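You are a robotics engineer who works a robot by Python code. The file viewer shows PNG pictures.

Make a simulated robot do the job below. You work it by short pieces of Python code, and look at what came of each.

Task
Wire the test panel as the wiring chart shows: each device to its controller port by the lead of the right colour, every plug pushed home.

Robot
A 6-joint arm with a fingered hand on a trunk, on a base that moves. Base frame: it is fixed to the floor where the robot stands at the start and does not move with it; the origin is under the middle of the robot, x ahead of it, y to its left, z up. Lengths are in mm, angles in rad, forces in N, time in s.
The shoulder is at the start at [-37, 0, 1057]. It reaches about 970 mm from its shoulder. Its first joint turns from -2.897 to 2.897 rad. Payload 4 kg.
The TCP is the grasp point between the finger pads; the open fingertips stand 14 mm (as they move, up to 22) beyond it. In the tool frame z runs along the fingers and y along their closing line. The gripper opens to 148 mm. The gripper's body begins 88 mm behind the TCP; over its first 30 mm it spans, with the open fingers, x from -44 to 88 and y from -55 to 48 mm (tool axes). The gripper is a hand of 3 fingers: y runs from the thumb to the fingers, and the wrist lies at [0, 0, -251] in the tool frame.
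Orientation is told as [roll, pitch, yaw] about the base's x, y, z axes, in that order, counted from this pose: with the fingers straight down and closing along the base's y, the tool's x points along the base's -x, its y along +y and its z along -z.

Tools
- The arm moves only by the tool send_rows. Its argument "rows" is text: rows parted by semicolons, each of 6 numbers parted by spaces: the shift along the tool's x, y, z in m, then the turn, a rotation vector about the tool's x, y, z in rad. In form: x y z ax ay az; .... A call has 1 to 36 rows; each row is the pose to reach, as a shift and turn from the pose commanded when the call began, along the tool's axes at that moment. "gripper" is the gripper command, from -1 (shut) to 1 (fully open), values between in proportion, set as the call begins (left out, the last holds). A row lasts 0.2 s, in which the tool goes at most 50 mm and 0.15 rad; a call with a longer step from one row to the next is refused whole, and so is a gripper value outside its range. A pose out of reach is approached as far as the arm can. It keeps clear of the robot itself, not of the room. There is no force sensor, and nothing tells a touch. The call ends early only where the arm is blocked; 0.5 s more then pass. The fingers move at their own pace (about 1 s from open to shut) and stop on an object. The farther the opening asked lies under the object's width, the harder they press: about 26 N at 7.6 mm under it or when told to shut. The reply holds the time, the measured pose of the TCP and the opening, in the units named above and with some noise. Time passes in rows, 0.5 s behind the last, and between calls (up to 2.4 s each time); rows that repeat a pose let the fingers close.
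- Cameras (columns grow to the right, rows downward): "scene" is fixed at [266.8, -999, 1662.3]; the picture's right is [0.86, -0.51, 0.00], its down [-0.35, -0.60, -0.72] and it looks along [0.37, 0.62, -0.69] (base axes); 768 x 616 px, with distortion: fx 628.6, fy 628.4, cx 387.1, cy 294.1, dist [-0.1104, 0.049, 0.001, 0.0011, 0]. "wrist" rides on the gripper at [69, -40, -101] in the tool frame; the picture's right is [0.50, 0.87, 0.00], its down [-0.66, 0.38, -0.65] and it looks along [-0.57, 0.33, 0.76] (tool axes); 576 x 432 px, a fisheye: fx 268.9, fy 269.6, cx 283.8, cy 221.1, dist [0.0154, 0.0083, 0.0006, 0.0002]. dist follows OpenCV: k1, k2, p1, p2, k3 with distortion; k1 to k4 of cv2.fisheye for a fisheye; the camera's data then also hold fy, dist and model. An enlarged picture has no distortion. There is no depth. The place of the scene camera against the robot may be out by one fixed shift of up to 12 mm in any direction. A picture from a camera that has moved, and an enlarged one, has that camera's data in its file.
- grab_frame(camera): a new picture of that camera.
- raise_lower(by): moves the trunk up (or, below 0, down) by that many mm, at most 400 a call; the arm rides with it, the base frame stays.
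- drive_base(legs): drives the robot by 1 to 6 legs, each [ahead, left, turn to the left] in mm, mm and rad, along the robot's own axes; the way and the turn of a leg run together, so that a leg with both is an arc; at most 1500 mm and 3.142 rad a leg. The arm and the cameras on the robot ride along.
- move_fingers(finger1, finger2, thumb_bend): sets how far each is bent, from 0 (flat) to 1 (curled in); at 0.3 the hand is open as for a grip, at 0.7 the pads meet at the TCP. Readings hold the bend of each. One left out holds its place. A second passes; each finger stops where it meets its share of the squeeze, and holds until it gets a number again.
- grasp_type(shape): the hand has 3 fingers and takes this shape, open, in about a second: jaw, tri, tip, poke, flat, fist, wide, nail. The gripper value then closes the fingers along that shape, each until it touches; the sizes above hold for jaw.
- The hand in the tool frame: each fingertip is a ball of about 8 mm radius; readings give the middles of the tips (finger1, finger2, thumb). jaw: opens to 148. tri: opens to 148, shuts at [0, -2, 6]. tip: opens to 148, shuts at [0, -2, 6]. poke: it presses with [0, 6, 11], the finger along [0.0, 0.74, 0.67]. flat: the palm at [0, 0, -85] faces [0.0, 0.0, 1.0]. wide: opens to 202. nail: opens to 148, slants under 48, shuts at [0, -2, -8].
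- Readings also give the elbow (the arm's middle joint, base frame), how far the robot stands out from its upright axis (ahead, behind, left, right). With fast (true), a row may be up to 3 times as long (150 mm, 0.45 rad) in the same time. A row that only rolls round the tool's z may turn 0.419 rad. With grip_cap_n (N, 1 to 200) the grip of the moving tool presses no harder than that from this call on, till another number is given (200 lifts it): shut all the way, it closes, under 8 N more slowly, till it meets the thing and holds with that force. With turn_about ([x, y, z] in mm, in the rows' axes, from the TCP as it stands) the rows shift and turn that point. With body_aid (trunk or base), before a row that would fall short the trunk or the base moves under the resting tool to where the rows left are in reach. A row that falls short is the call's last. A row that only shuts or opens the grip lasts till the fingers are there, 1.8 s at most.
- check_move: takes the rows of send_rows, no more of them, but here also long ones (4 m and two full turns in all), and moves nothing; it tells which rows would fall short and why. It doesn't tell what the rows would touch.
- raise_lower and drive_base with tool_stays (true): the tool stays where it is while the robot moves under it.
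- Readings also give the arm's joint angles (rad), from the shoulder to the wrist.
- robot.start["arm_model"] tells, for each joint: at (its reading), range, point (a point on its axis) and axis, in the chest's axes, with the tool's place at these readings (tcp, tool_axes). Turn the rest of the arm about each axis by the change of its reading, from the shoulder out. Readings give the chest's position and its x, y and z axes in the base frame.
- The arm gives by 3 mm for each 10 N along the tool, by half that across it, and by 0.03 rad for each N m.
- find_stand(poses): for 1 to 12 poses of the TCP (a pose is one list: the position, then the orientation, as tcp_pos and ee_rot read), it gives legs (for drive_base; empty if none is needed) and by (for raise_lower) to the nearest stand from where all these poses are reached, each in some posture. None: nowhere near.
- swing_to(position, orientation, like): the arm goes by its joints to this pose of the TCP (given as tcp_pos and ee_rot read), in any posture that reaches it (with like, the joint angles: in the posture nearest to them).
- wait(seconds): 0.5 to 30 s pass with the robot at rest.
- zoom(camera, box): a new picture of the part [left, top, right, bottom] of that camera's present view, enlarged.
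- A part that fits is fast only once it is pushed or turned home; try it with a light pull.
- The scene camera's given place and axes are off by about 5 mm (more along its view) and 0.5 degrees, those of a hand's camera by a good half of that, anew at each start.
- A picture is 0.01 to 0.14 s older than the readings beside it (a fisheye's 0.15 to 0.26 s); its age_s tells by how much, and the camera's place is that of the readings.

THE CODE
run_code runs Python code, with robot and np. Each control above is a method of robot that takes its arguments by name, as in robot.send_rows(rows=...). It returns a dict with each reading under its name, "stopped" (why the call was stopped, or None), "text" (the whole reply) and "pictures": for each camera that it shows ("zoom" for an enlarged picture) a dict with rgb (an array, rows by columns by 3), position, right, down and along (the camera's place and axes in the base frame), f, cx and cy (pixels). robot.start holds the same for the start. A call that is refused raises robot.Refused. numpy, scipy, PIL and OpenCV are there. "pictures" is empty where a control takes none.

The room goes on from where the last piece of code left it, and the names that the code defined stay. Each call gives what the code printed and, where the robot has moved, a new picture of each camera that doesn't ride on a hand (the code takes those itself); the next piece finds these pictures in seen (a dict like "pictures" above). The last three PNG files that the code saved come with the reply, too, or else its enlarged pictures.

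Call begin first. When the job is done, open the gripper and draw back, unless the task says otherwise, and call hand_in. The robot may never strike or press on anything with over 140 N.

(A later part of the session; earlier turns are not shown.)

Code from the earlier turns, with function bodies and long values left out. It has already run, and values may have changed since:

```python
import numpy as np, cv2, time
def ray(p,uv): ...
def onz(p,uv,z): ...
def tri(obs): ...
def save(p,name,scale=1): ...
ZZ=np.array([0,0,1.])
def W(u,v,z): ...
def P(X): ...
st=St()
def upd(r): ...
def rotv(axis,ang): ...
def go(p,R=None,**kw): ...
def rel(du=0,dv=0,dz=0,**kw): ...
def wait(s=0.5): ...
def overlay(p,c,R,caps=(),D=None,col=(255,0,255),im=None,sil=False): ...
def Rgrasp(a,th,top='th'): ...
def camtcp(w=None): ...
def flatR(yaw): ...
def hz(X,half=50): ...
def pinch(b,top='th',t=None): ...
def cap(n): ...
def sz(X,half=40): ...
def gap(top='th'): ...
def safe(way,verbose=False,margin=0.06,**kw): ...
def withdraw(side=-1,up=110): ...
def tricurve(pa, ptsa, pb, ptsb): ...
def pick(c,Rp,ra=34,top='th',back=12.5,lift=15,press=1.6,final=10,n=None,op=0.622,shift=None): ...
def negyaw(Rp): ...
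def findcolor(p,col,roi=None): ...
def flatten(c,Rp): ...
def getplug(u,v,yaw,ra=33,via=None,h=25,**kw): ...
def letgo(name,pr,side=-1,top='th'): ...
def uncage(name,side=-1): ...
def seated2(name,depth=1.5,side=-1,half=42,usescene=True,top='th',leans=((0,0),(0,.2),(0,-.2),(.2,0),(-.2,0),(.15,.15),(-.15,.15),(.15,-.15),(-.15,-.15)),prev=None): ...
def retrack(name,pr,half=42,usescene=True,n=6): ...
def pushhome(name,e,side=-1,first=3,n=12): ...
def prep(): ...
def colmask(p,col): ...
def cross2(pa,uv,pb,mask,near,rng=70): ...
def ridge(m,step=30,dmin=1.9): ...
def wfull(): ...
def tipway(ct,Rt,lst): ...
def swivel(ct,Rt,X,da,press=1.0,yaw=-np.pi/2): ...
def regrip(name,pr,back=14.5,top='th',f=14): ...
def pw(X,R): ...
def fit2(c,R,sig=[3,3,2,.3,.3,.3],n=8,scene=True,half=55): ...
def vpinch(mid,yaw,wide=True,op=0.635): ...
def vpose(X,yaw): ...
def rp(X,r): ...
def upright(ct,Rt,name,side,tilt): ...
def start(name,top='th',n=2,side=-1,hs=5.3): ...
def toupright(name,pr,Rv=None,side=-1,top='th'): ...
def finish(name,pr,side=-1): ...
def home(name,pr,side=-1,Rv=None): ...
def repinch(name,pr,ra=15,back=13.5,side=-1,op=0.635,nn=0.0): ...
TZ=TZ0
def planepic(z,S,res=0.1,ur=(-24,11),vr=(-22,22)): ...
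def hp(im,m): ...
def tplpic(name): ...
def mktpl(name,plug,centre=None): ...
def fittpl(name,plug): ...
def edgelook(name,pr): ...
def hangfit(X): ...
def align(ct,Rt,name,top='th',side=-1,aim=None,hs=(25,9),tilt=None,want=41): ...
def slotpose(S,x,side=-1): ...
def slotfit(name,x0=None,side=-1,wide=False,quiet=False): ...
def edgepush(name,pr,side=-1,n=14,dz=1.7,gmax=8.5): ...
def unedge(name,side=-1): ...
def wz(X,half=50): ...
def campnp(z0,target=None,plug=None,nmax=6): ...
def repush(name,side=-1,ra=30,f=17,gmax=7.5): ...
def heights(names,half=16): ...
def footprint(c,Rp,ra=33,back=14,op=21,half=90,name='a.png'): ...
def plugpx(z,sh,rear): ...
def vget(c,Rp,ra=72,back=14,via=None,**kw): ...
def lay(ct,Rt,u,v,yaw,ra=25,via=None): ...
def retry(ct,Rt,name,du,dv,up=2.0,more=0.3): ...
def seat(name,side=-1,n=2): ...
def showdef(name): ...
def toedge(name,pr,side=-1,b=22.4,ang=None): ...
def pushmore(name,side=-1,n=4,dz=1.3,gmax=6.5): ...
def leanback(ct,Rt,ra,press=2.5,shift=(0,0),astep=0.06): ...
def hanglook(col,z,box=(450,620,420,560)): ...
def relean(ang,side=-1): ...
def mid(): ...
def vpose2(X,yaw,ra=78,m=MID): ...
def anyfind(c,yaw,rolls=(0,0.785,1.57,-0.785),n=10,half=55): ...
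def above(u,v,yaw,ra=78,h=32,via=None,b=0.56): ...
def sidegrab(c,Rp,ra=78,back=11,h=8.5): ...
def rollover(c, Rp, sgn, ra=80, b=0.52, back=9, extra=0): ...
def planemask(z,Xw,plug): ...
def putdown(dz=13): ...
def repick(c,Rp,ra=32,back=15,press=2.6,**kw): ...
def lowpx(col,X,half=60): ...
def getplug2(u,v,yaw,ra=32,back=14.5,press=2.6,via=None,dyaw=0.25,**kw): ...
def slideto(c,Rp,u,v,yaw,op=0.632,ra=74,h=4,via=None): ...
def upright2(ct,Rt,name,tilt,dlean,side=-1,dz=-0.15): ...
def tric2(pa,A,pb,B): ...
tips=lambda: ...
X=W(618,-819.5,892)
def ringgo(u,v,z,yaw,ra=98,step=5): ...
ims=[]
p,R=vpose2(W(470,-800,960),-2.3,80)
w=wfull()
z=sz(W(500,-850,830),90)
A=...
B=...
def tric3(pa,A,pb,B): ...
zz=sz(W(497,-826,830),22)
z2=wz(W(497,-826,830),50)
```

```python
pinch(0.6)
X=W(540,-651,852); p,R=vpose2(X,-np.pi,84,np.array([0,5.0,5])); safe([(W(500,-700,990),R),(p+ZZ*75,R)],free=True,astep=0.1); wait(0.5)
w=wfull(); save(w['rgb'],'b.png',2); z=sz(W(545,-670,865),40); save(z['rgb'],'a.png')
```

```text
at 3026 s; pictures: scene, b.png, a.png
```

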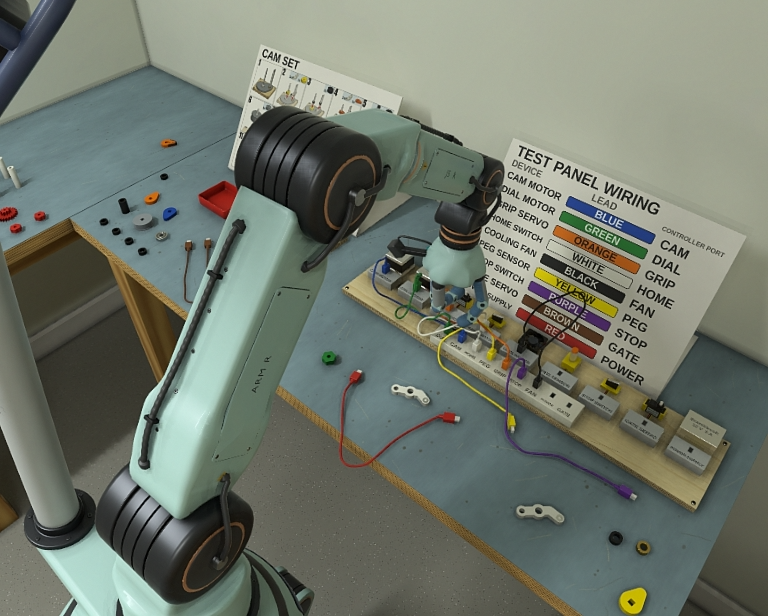

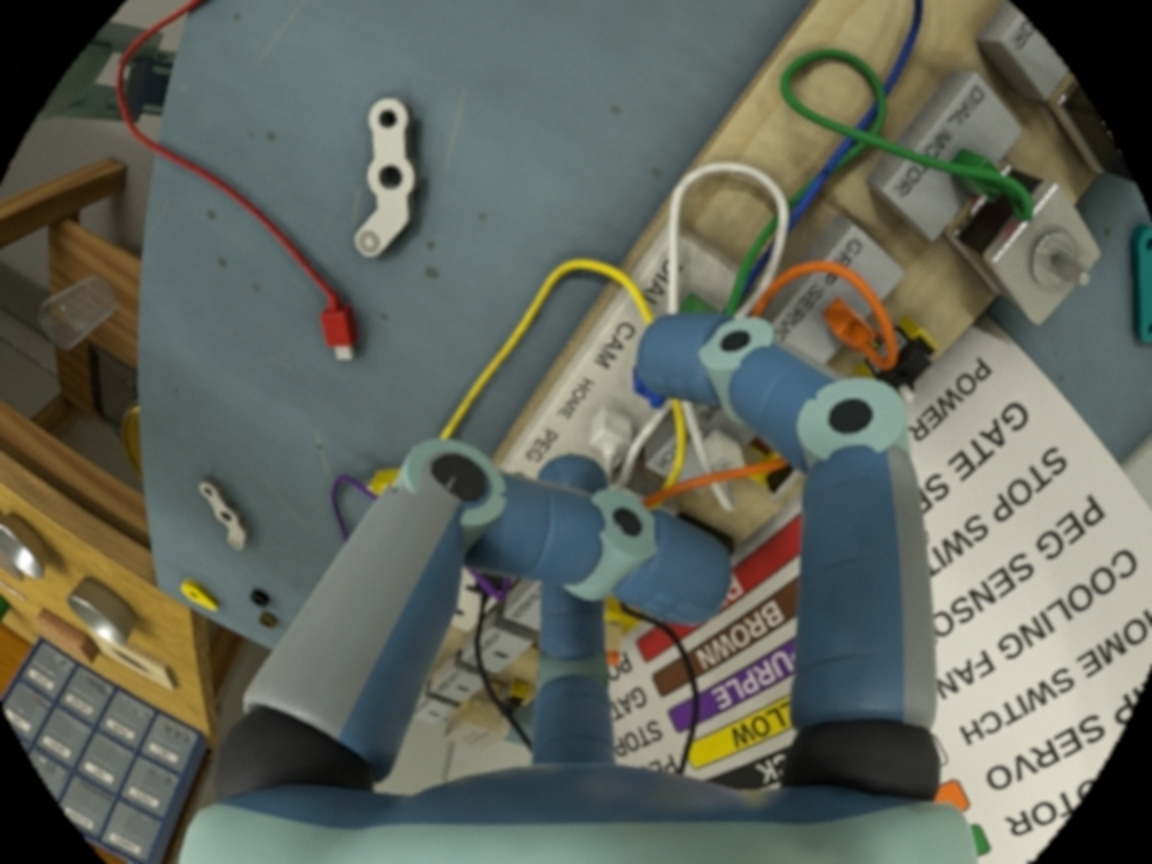

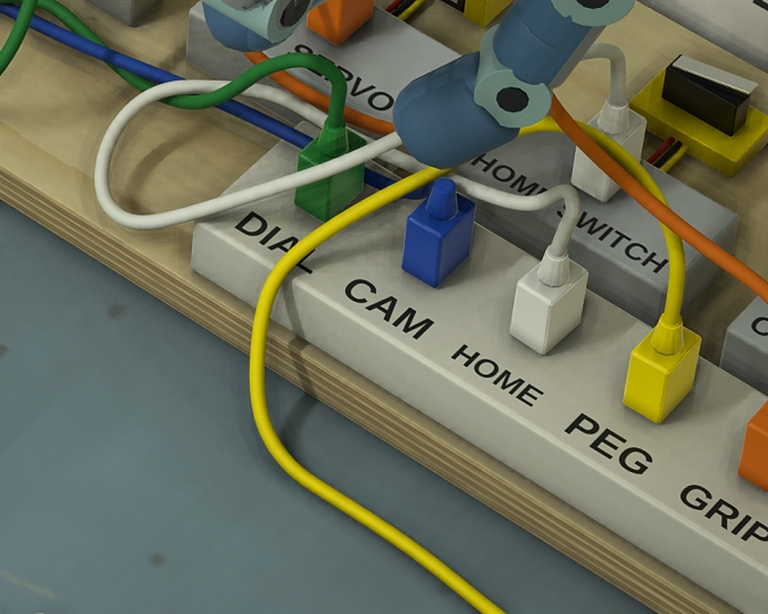

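```python
A=np.array([[420,178],[380,198],[340,222],[300,250],[272,285],[260,330],[257,380],[265,430],[295,472],[360,515]],float)
B=np.array([[672,485],[682,440],[675,400],[660,355],[645,312],[630,285],[605,268],[580,264],[555,275],[540,300],[515,338],[480,385],[445,435]],float)/2
tric3(z,A,w,B)
```

```text
[420. 178.] [array([ 575., -658.,  873.])]
[380. 198.] [array([ 568., -653.,  869.])]
[340. 222.] [array([ 561., -648.,  864.]), array([ 512., -678.,  926.])]
[300. 250.] [array([ 552., -643.,  857.]), array([ 516., -667.,  906.])]
[272. 285.] [array([ 545., -641.,  851.]), array([ 519., -658.,  886.])]
[260. 330.] [array([ 539., -643.,  843.]), array([ 521., -655.,  867.])]
[257. 380.] [array([ 532., -648.,  835.]), array([ 522., -654.,  848.])]
[265. 430.] []
[295. 472.] [array([ 525., -665.,  823.])]
[360. 515.] [array([ 525., -683.,  822.])]
at 3026 s; pictures: none, as the robot has not moved
```

```python
X=W(535,-645.5,839); p,R=vpose2(X,-np.pi,108,np.array([0,5.5,6]))
safe([(p+W(-22,0,55),R)],step=15,astep=0.08); pinch(0.645); go(p+W(-8,0,18),R,step=8); wait(0.5); e=camtcp()[0]-st.cmd[0]; print(P(e))
go(p-e*0.7,R,step=5); wait(0.5); i0=wz(X,50)['rgb']; cap(6); pinch(0.72); wait(0.5); print(gap()); i1=wz(X,50)['rgb']
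rel(-10,-2,25,step=5); wait(0.5); print(gap()); save(np.hstack([i0,i1]),'a.png'); z=sz(W(520,-730,850),60); save(z['rgb'],'b.png')
```

```text
[0.68  0.036 0.423]
17.912565422071737
14.390621946253749
at 3037 s; pictures: scene, a.png, b.png
```

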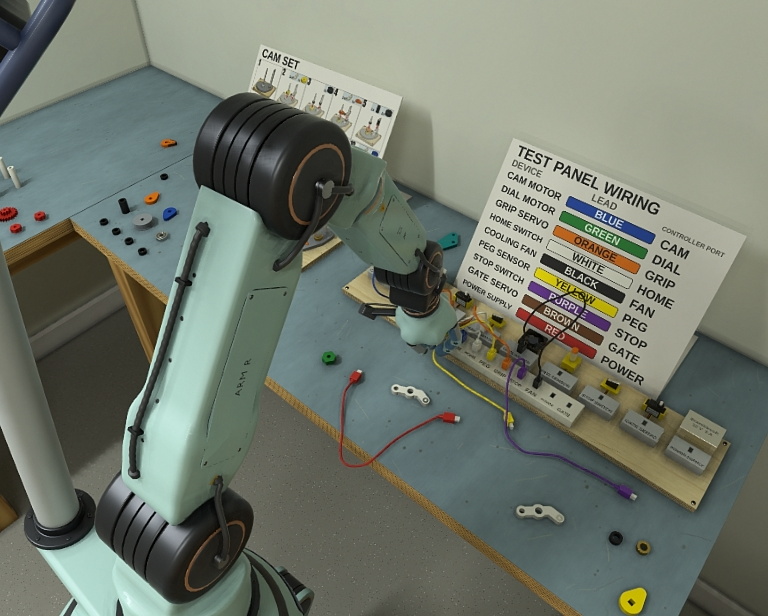

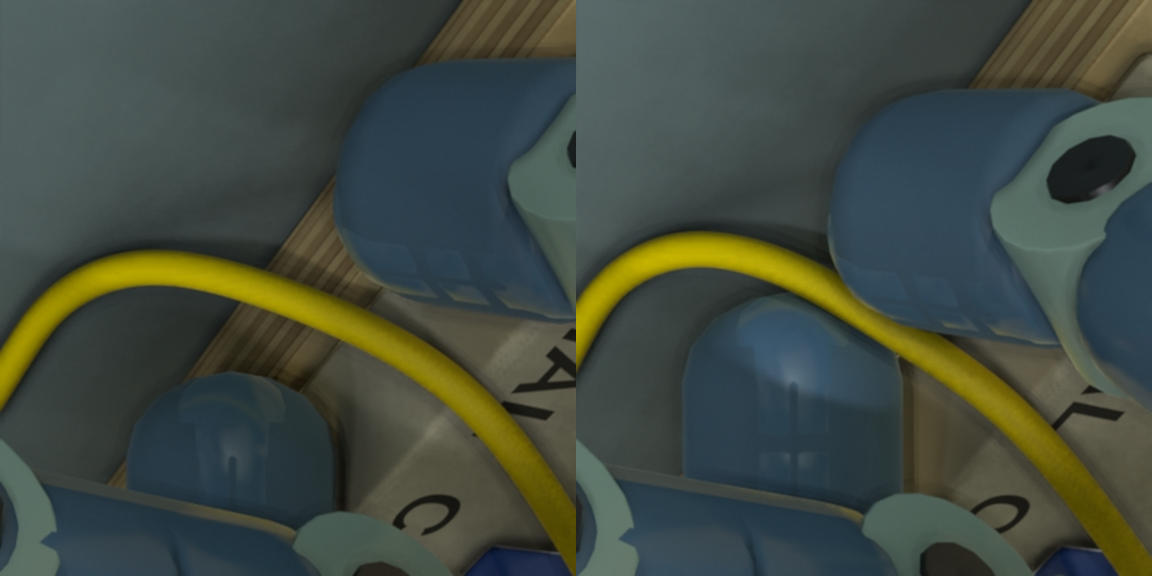

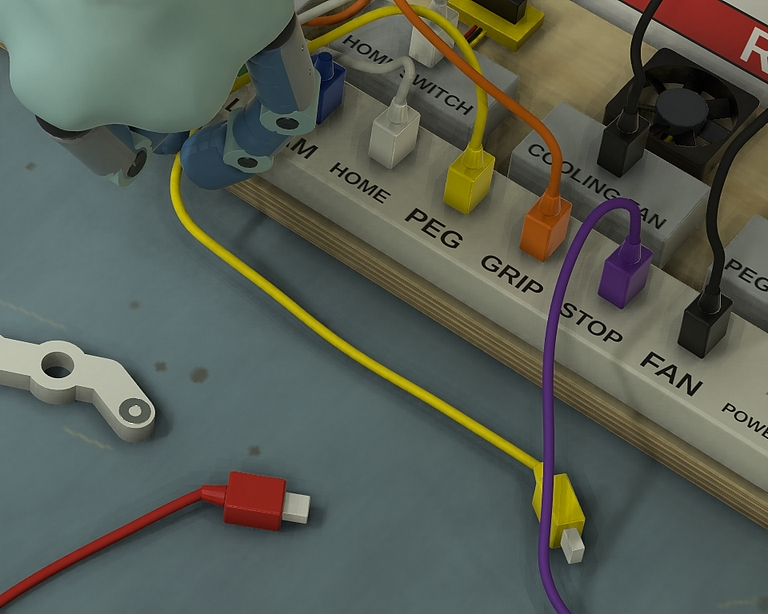

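```python
pinch(0.705)
def ringgo(u,v,z,yaw,ra=98,step=6,at=(530,-745,870),half=62):
    p,R=vpose2(W(u,v,z),yaw-np.pi,ra,np.array([0,5.0,5])); safe([(p,R)],step=step,astep=0.06); wait(0.5)
    return sz(W(*at),half)['rgb']
ims=[ringgo(517,-648,895,0.2,104),ringgo(512,-652,925,0.5,100),ringgo(510,-658,950,0.7,98)]
save(np.hstack(ims),'a.png',0.65); print(gap())
```

```text
17.47970251463108
at 3045 s; pictures: scene, a.png
```

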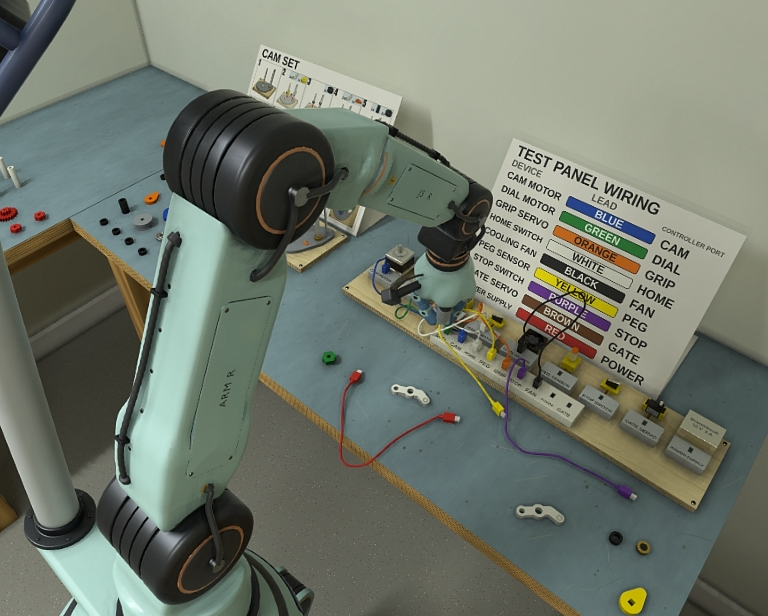

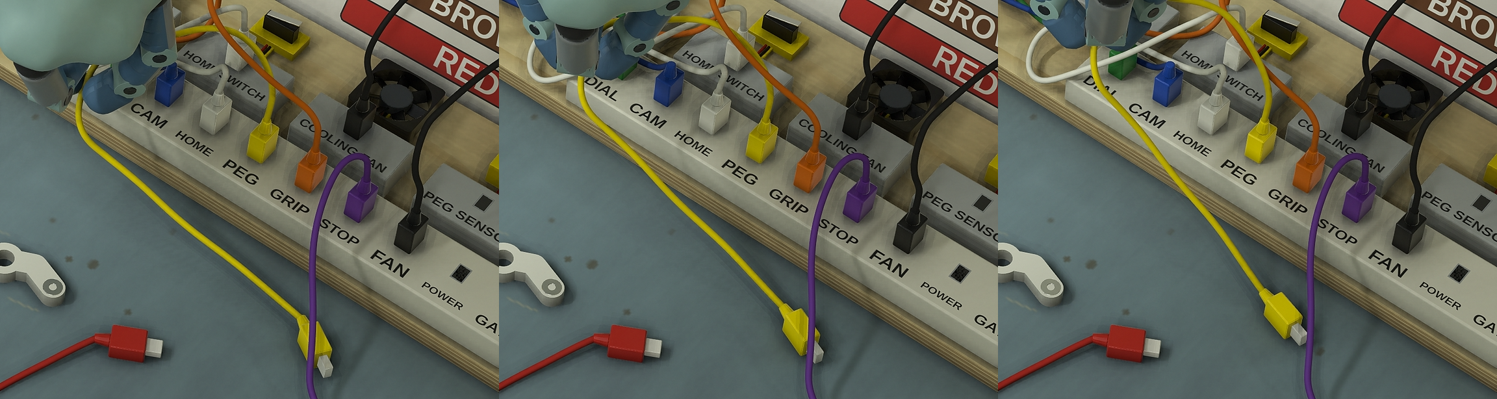

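```python
ims=[ringgo(497,-655,962,0.7,98),ringgo(492,-645,958,0.7,98)]
save(np.hstack(ims),'a.png',0.8); print(gap()); w=wfull(); save(w['rgb'],'b.png',2)
```

```text
17.47970251463108
at 3048 s; pictures: scene, a.png, b.png
```

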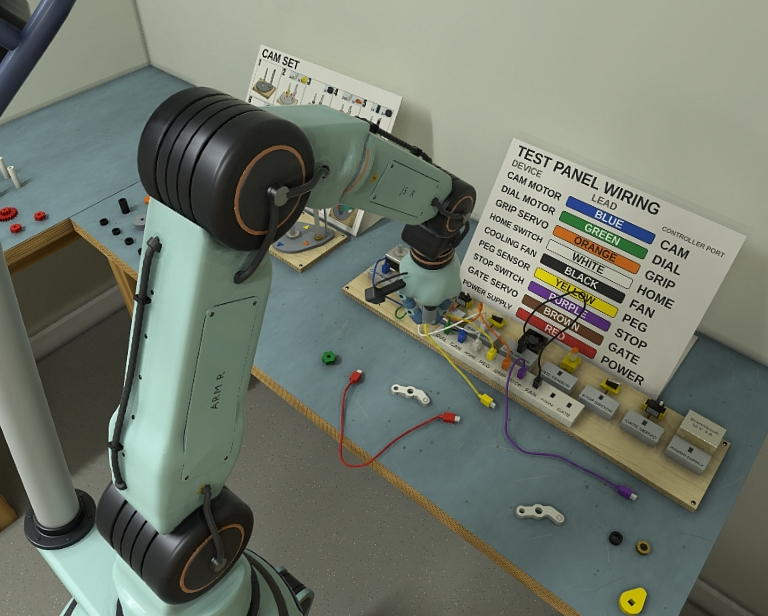

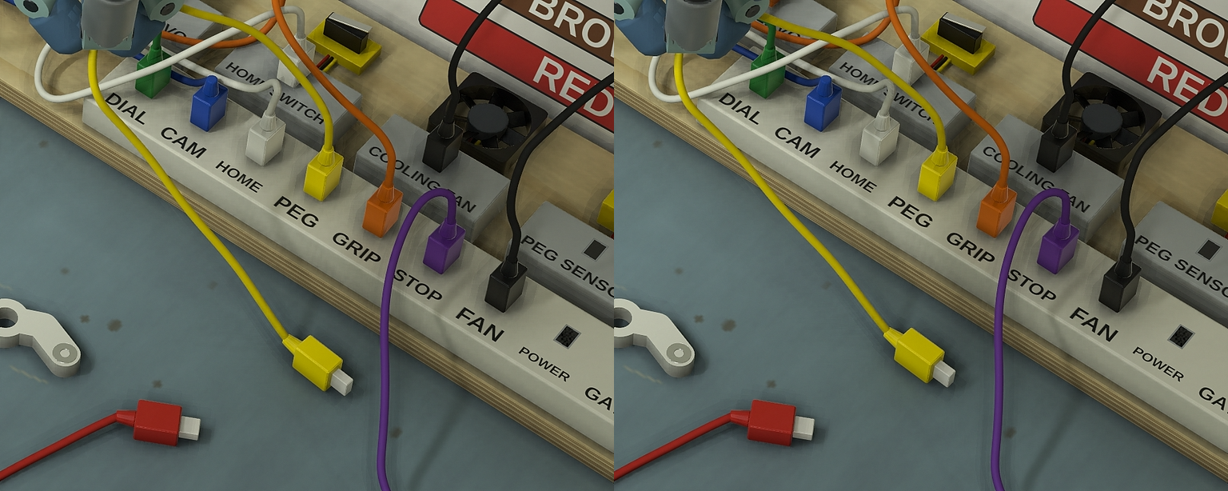

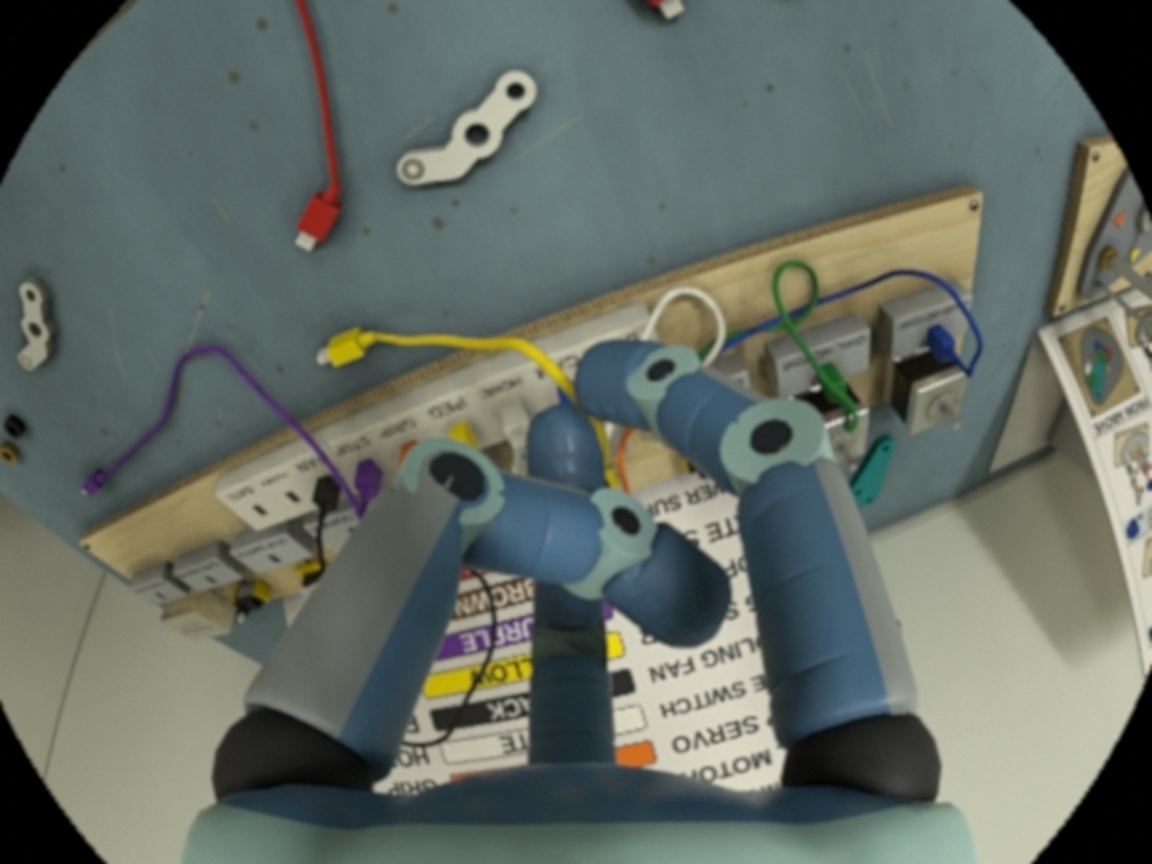

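```python
ims=[ringgo(497,-632,925,0.5,98)]; cap(20); pinch(0.64); pinch(0.56); wait(0.5); ims.append(sz(W(530,-745,870),62)['rgb'])
rel(0,0,30,step=6); wait(0.5); ims.append(sz(W(530,-745,870),62)['rgb'])
save(np.hstack(ims),'a.png',0.65); w=wfull(); save(w['rgb'],'b.png',2)
```

```text
at 3055 s; pictures: scene, a.png, b.png
```

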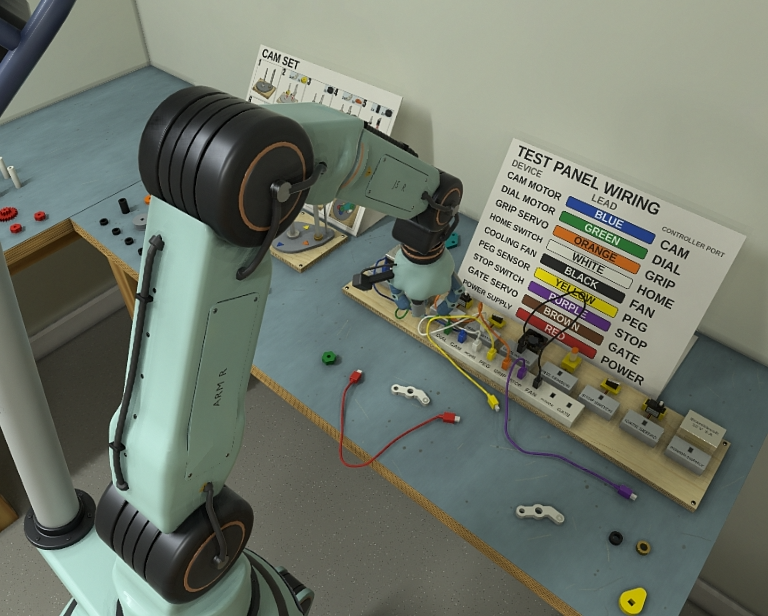

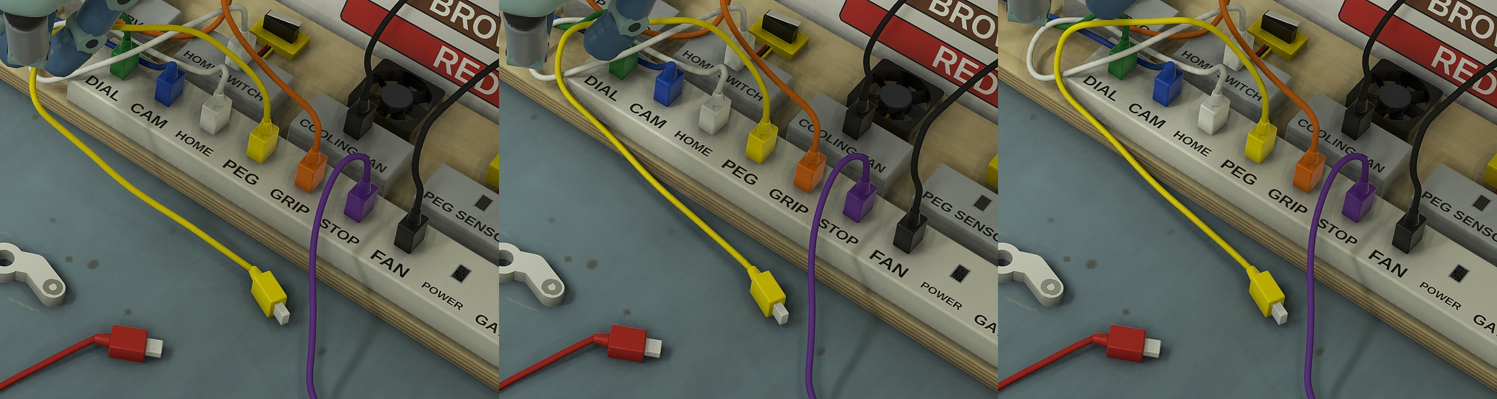

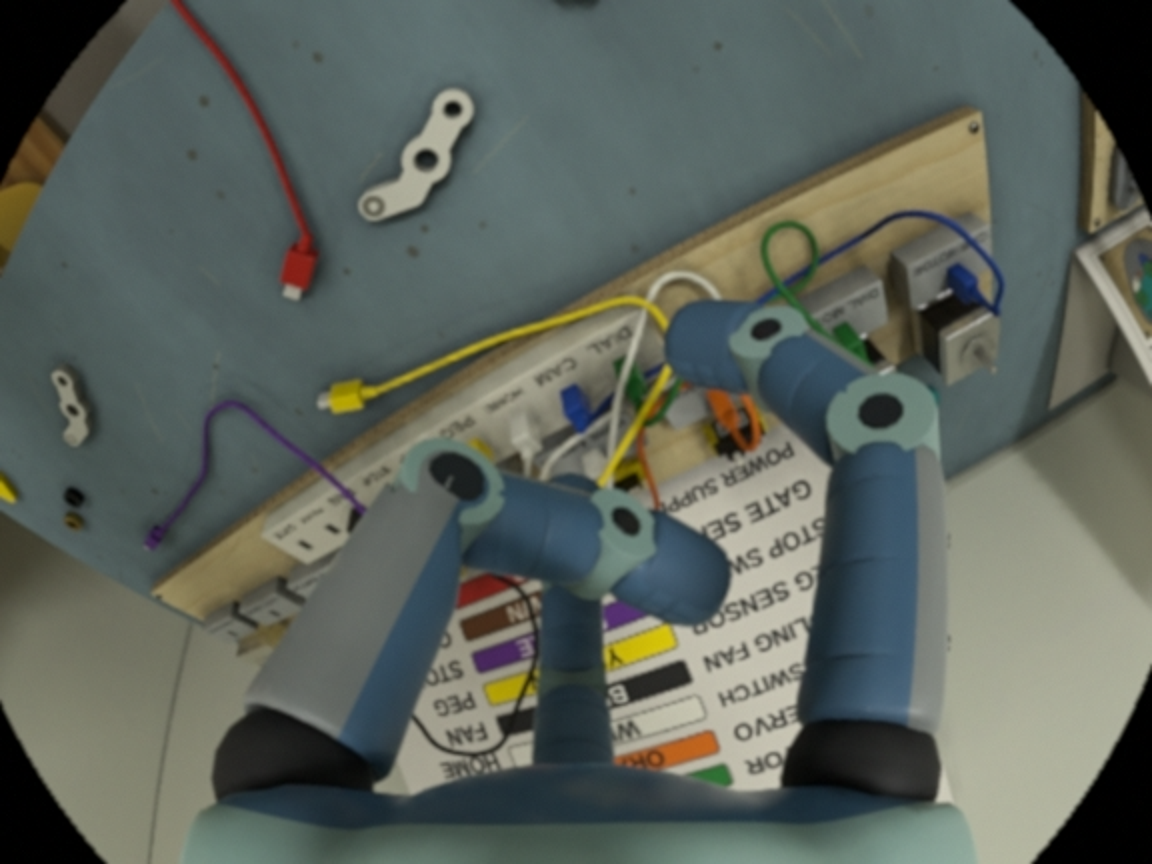

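```python
rel(-10,-10,30,step=15)
p,R=vpose2(W(505,-760,TZ+8),-1.9,62); safe([(W(480,-700,990),vpose2(X,-2.3,80)[1]),(p+W(-15,0,75),R)],free=True,astep=0.1); safe([(p+W(-8,8,40),R)],step=12); wait(0.5)
zz=sz(W(508,-783,826),22); 
cA,RA=anyfind(W(507,-784,TZ+6),-1.95,rolls=(0,0.6,-0.6,1.57)); save(st.im,'b.png'); save(overlay(zz,cA,RA,[]),'a.png'); w=wfull(); save(w['rgb'],'c.png',2)
```

```text
plug [ 511.7 -779.7  828.5] [-2.055 -0.036  1.58 ] {'n': 182, 'good': 0.96} low -0.0 e [-1.1 -0.1  1.5]
at 3061 s; pictures: scene, b.png, a.png, c.png
```

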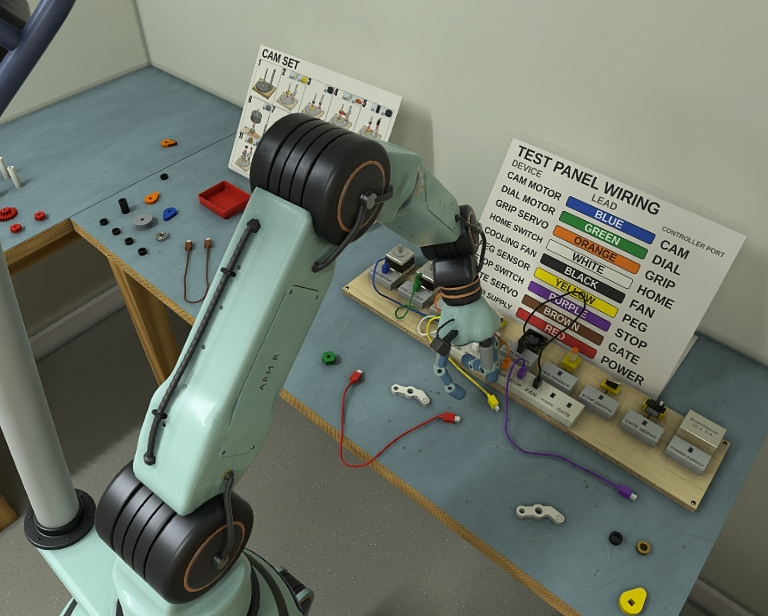

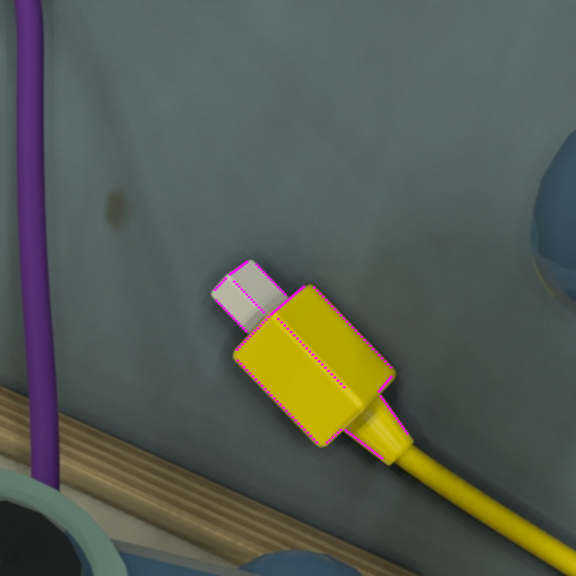

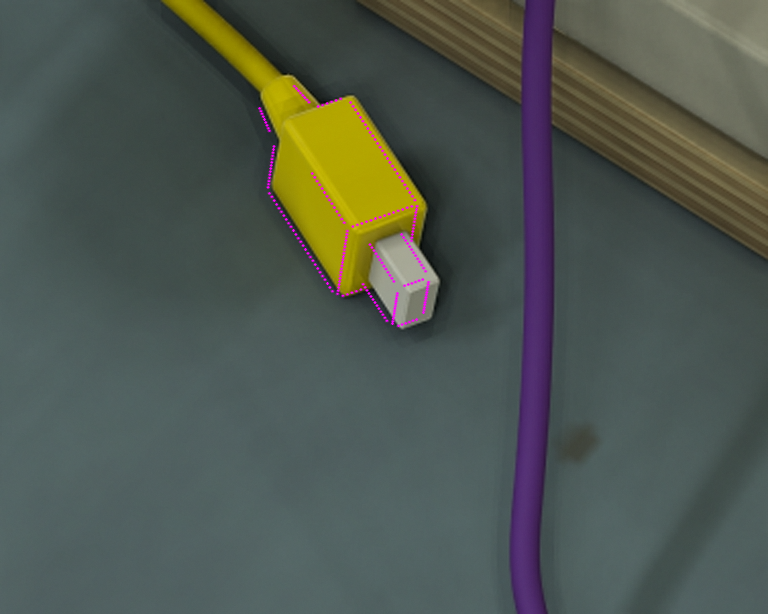

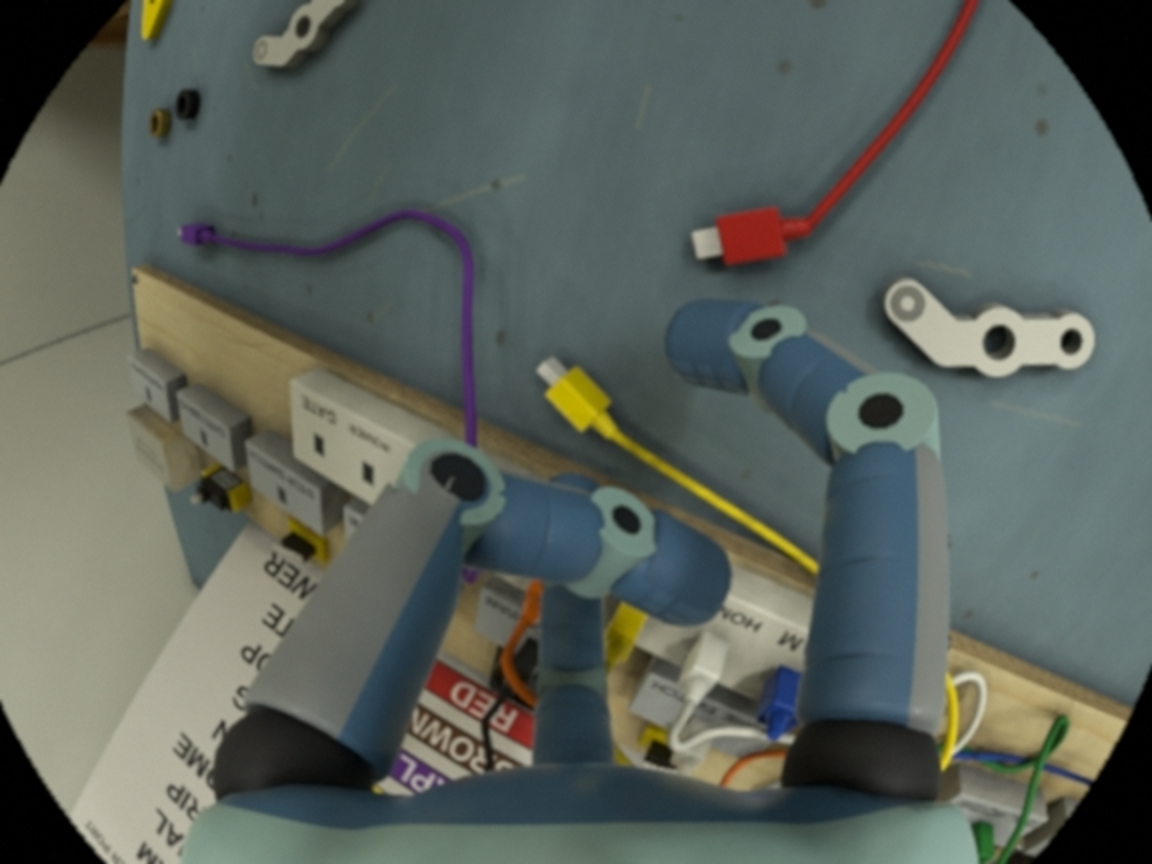

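```python
def sidegrab2(c,Rp,ra=66,back=10,h=10,roll=0.18,op=0.645,dy=0):
    yaw=negyaw(Rp)+dy; e=st.e*0.7; X=c-back*Rp[:,0]; X[2]=TZ+h
    R=flatR(yaw)@rotv([1,0,0],roll)@Rgrasp(np.array([1.,0,0]),np.radians(90-ra)); p=X-R@np.array([0,7.5,5.5])-e
    pinch(0.62); go(p-R[:,2]*30,R,step=10,astep=0.06); pinch(op); go(p-R[:,2]*14,R,step=6); wait(0.5); st.i0=wz(c,55)['rgb']; go(p,R,step=4); pinch(0.66)
    for k in (5,8):
        cap(k); pinch(0.76); wait(0.5); print(k,round(gap(),1),end='; ')
    return R.T@(c-p-e),R.T@Rp
ct,Rt=sidegrab2(cA,RA,dy=0.05); rel(-6,0,10,step=4); wait(0.5); print(gap())
save(np.hstack([st.i0,hz(ct)[0]['rgb']]),'a.png'); save(sz(W(520,-770,850),50)['rgb'],'b.png')
```

```text
5 18.6; 8 14.5; 14.464093473149292
at 3075 s; pictures: scene, a.png, b.png
```

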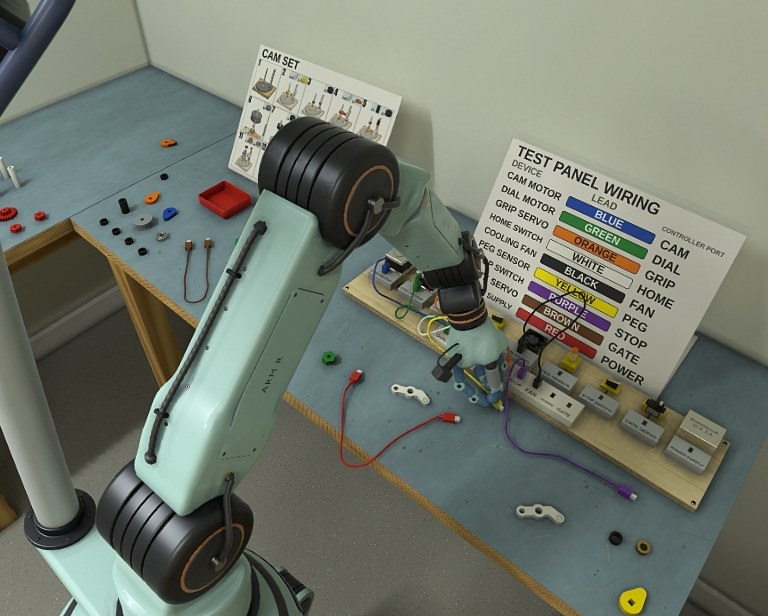

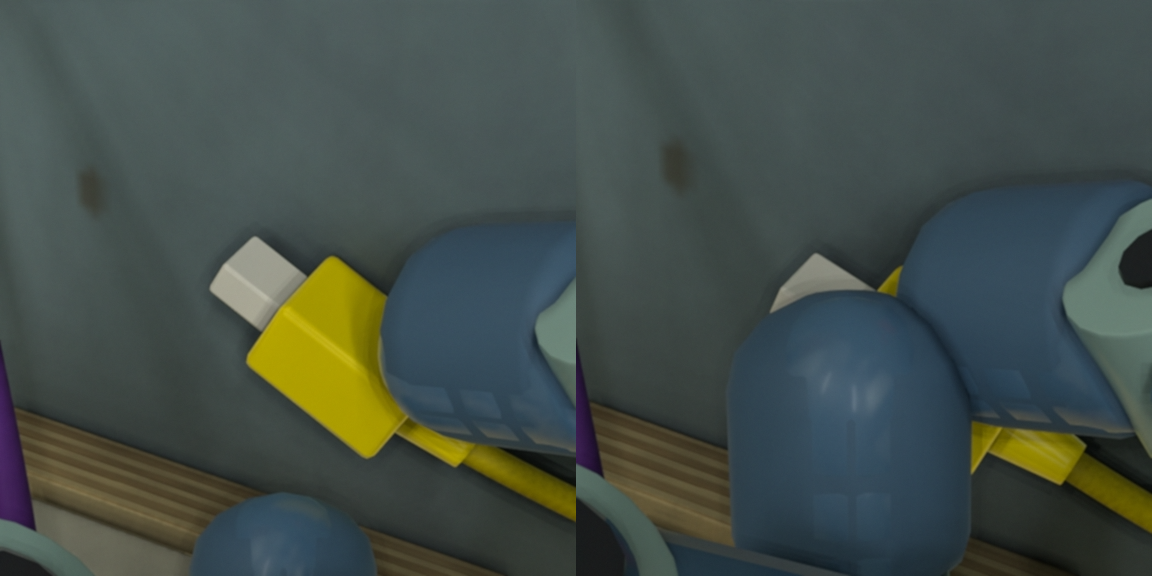

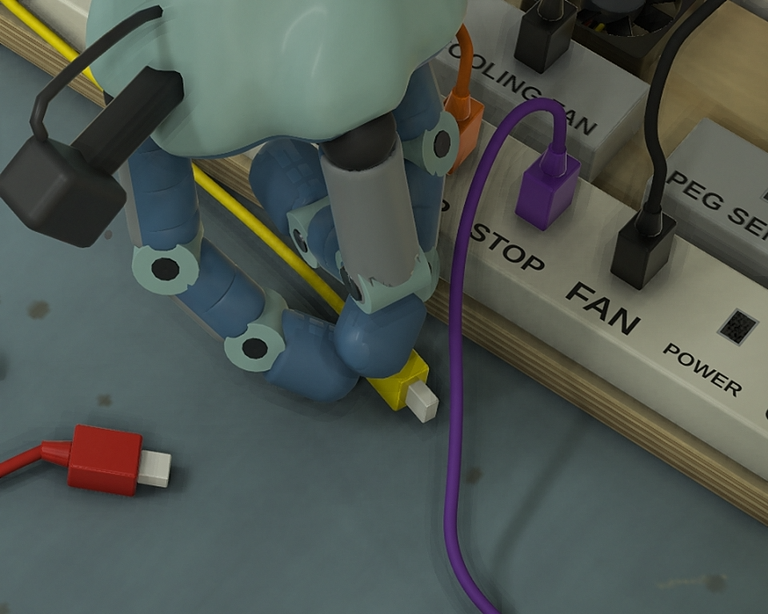

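```python
cap(20); rel(0,0,5,step=4); pinch(0.64); pinch(0.58); p,R=st.cmd; go(p-R[:,2]*22,R,step=8); wait(0.5)
zz=sz(W(508,-783,826),22); 
cA,RA=anyfind(W(511,-780,TZ+6),-2.0,rolls=(1.57,0.8,0,-0.8)); save(st.im,'b.png'); save(overlay(zz,cA,RA,[]),'a.png')
```

```text
plug [ 515.1 -783.6  829.1] [-1.963 -0.048  0.418] {'n': 189, 'good': 0.8} low -0.9 e [-1.2 -0.3 -0.2]
at 3080 s; pictures: scene, b.png, a.png
```

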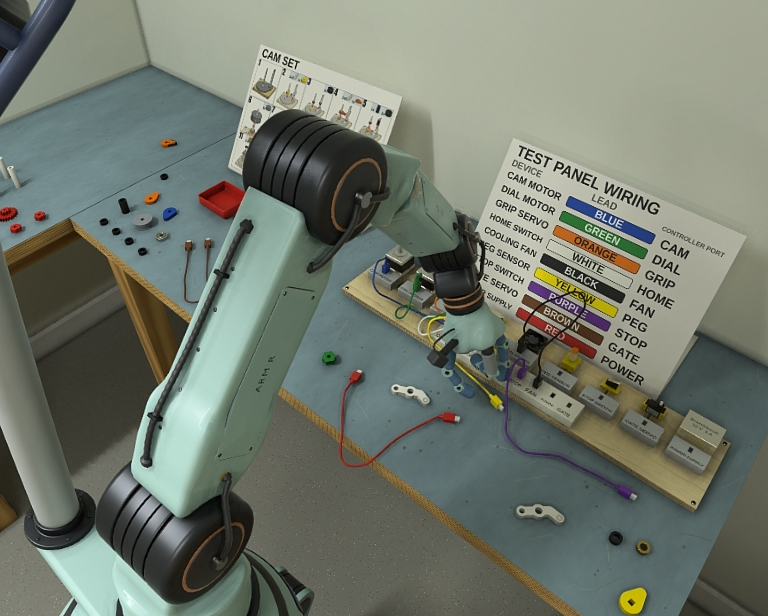

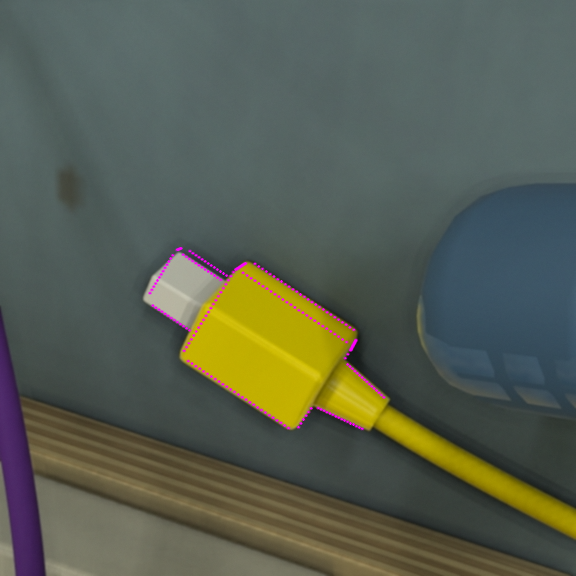

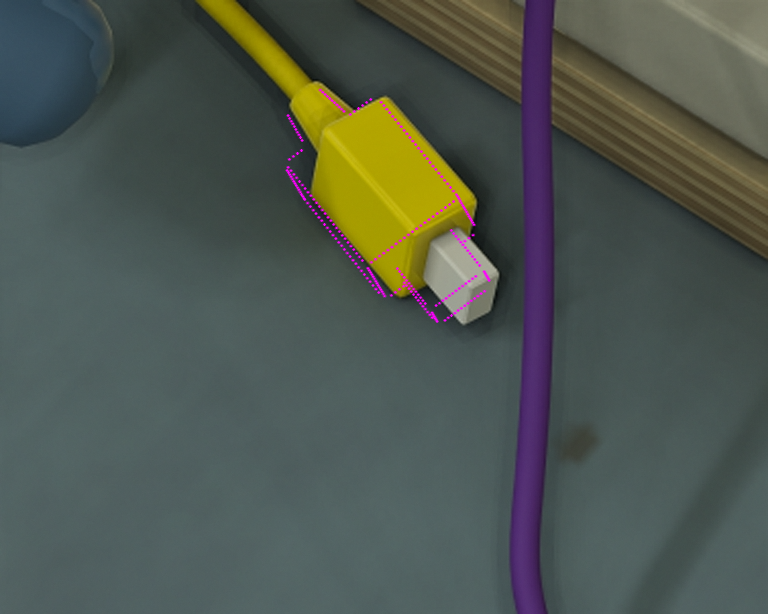

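```python
rel(-25,0,35,step=12); wait(0.5)
w=wfull(); z=sz(W(520,-720,850),45); save(w['rgb'],'a.png',2); save(z['rgb'],'b.png')
```

```text
at 3082 s; pictures: scene, a.png, b.png
```

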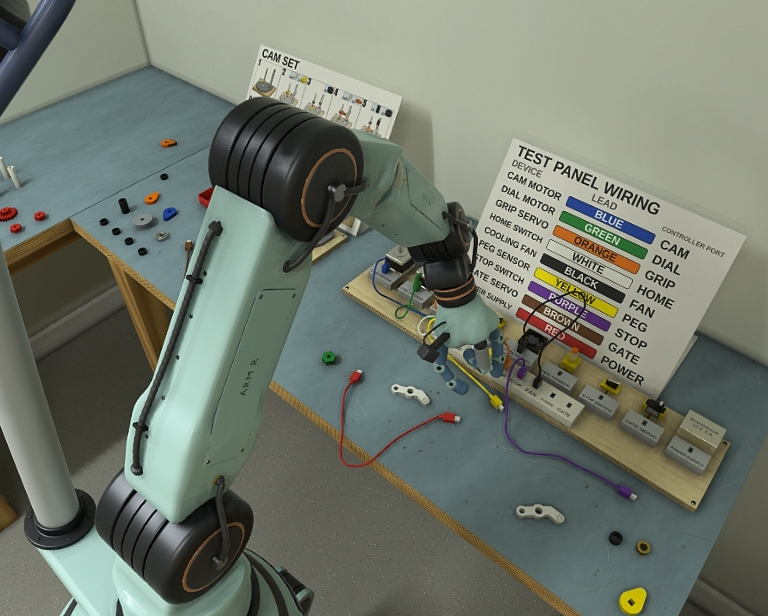

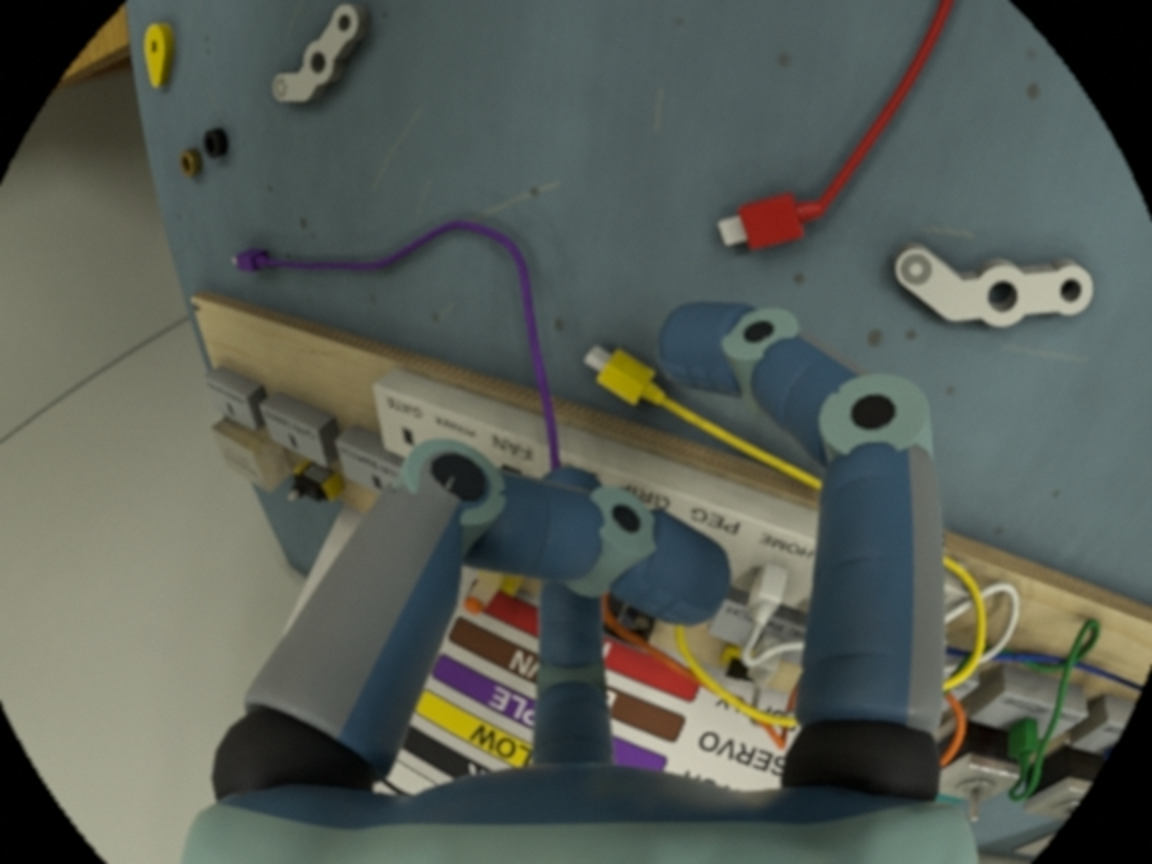

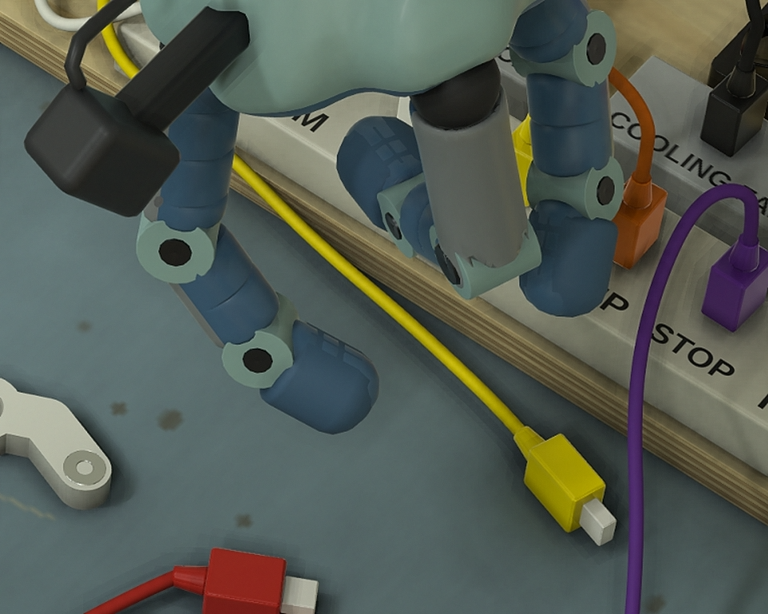

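```python
A=np.array([[515,428],[480,389],[440,352],[400,316],[350,272],[300,229],[250,178]],float)
B=np.array([[655,396],[665,402],[700,423],[740,445],[780,465],[820,486],[850,502]],float)/2
tric3(z,A,w,B)
```

```text
[515. 428.] [array([ 524., -759.,  831.])]
[480. 389.] [array([ 530., -745.,  828.])]
[440. 352.] [array([ 531., -732.,  831.])]
[400. 316.] [array([ 533., -719.,  832.])]
[350. 272.] [array([ 537., -701.,  831.])]
[300. 229.] [array([ 539., -684.,  832.])]
[250. 178.] []
at 3082 s; pictures: none, as the robot has not moved
```

```python
cA,RA=anyfind(W(514.5,-783,TZ+7),-1.97,rolls=(1.57,)); i0=st.im
yaw=-2.25; X=cA-9.5*RA[:,0]; X[2]=TZ+8.3; p,R=vpose2(X,yaw,92,np.array([0,7.5,5.5]))
pinch(0.645); safe([(p+W(-22,35,45),R),(p+W(-15,28,24),R),(p+W(-5,10,19),R),(p+W(0,0,14),R)],step=8,astep=0.06); wait(0.5)
cB,RB=anyfind(cA,-1.97,rolls=(1.57,)); save(np.hstack([i0,st.im]),'a.png'); save(sz(W(520,-780,850),40)['rgb'],'b.png')
```

```text
plug [ 516.4 -784.6  828.6] [-1.926 -0.042  1.585] {'n': 183, 'good': 0.94} low -0.6 e [-0.8 -0.2  0.6]
plug [ 515.9 -785.8  827.9] [-1.893 -0.     1.582] {'n': 105, 'good': 0.97} low 0.7 e [-2.9 -0.4  1.2]
at 3087 s; pictures: scene, a.png, b.png
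```

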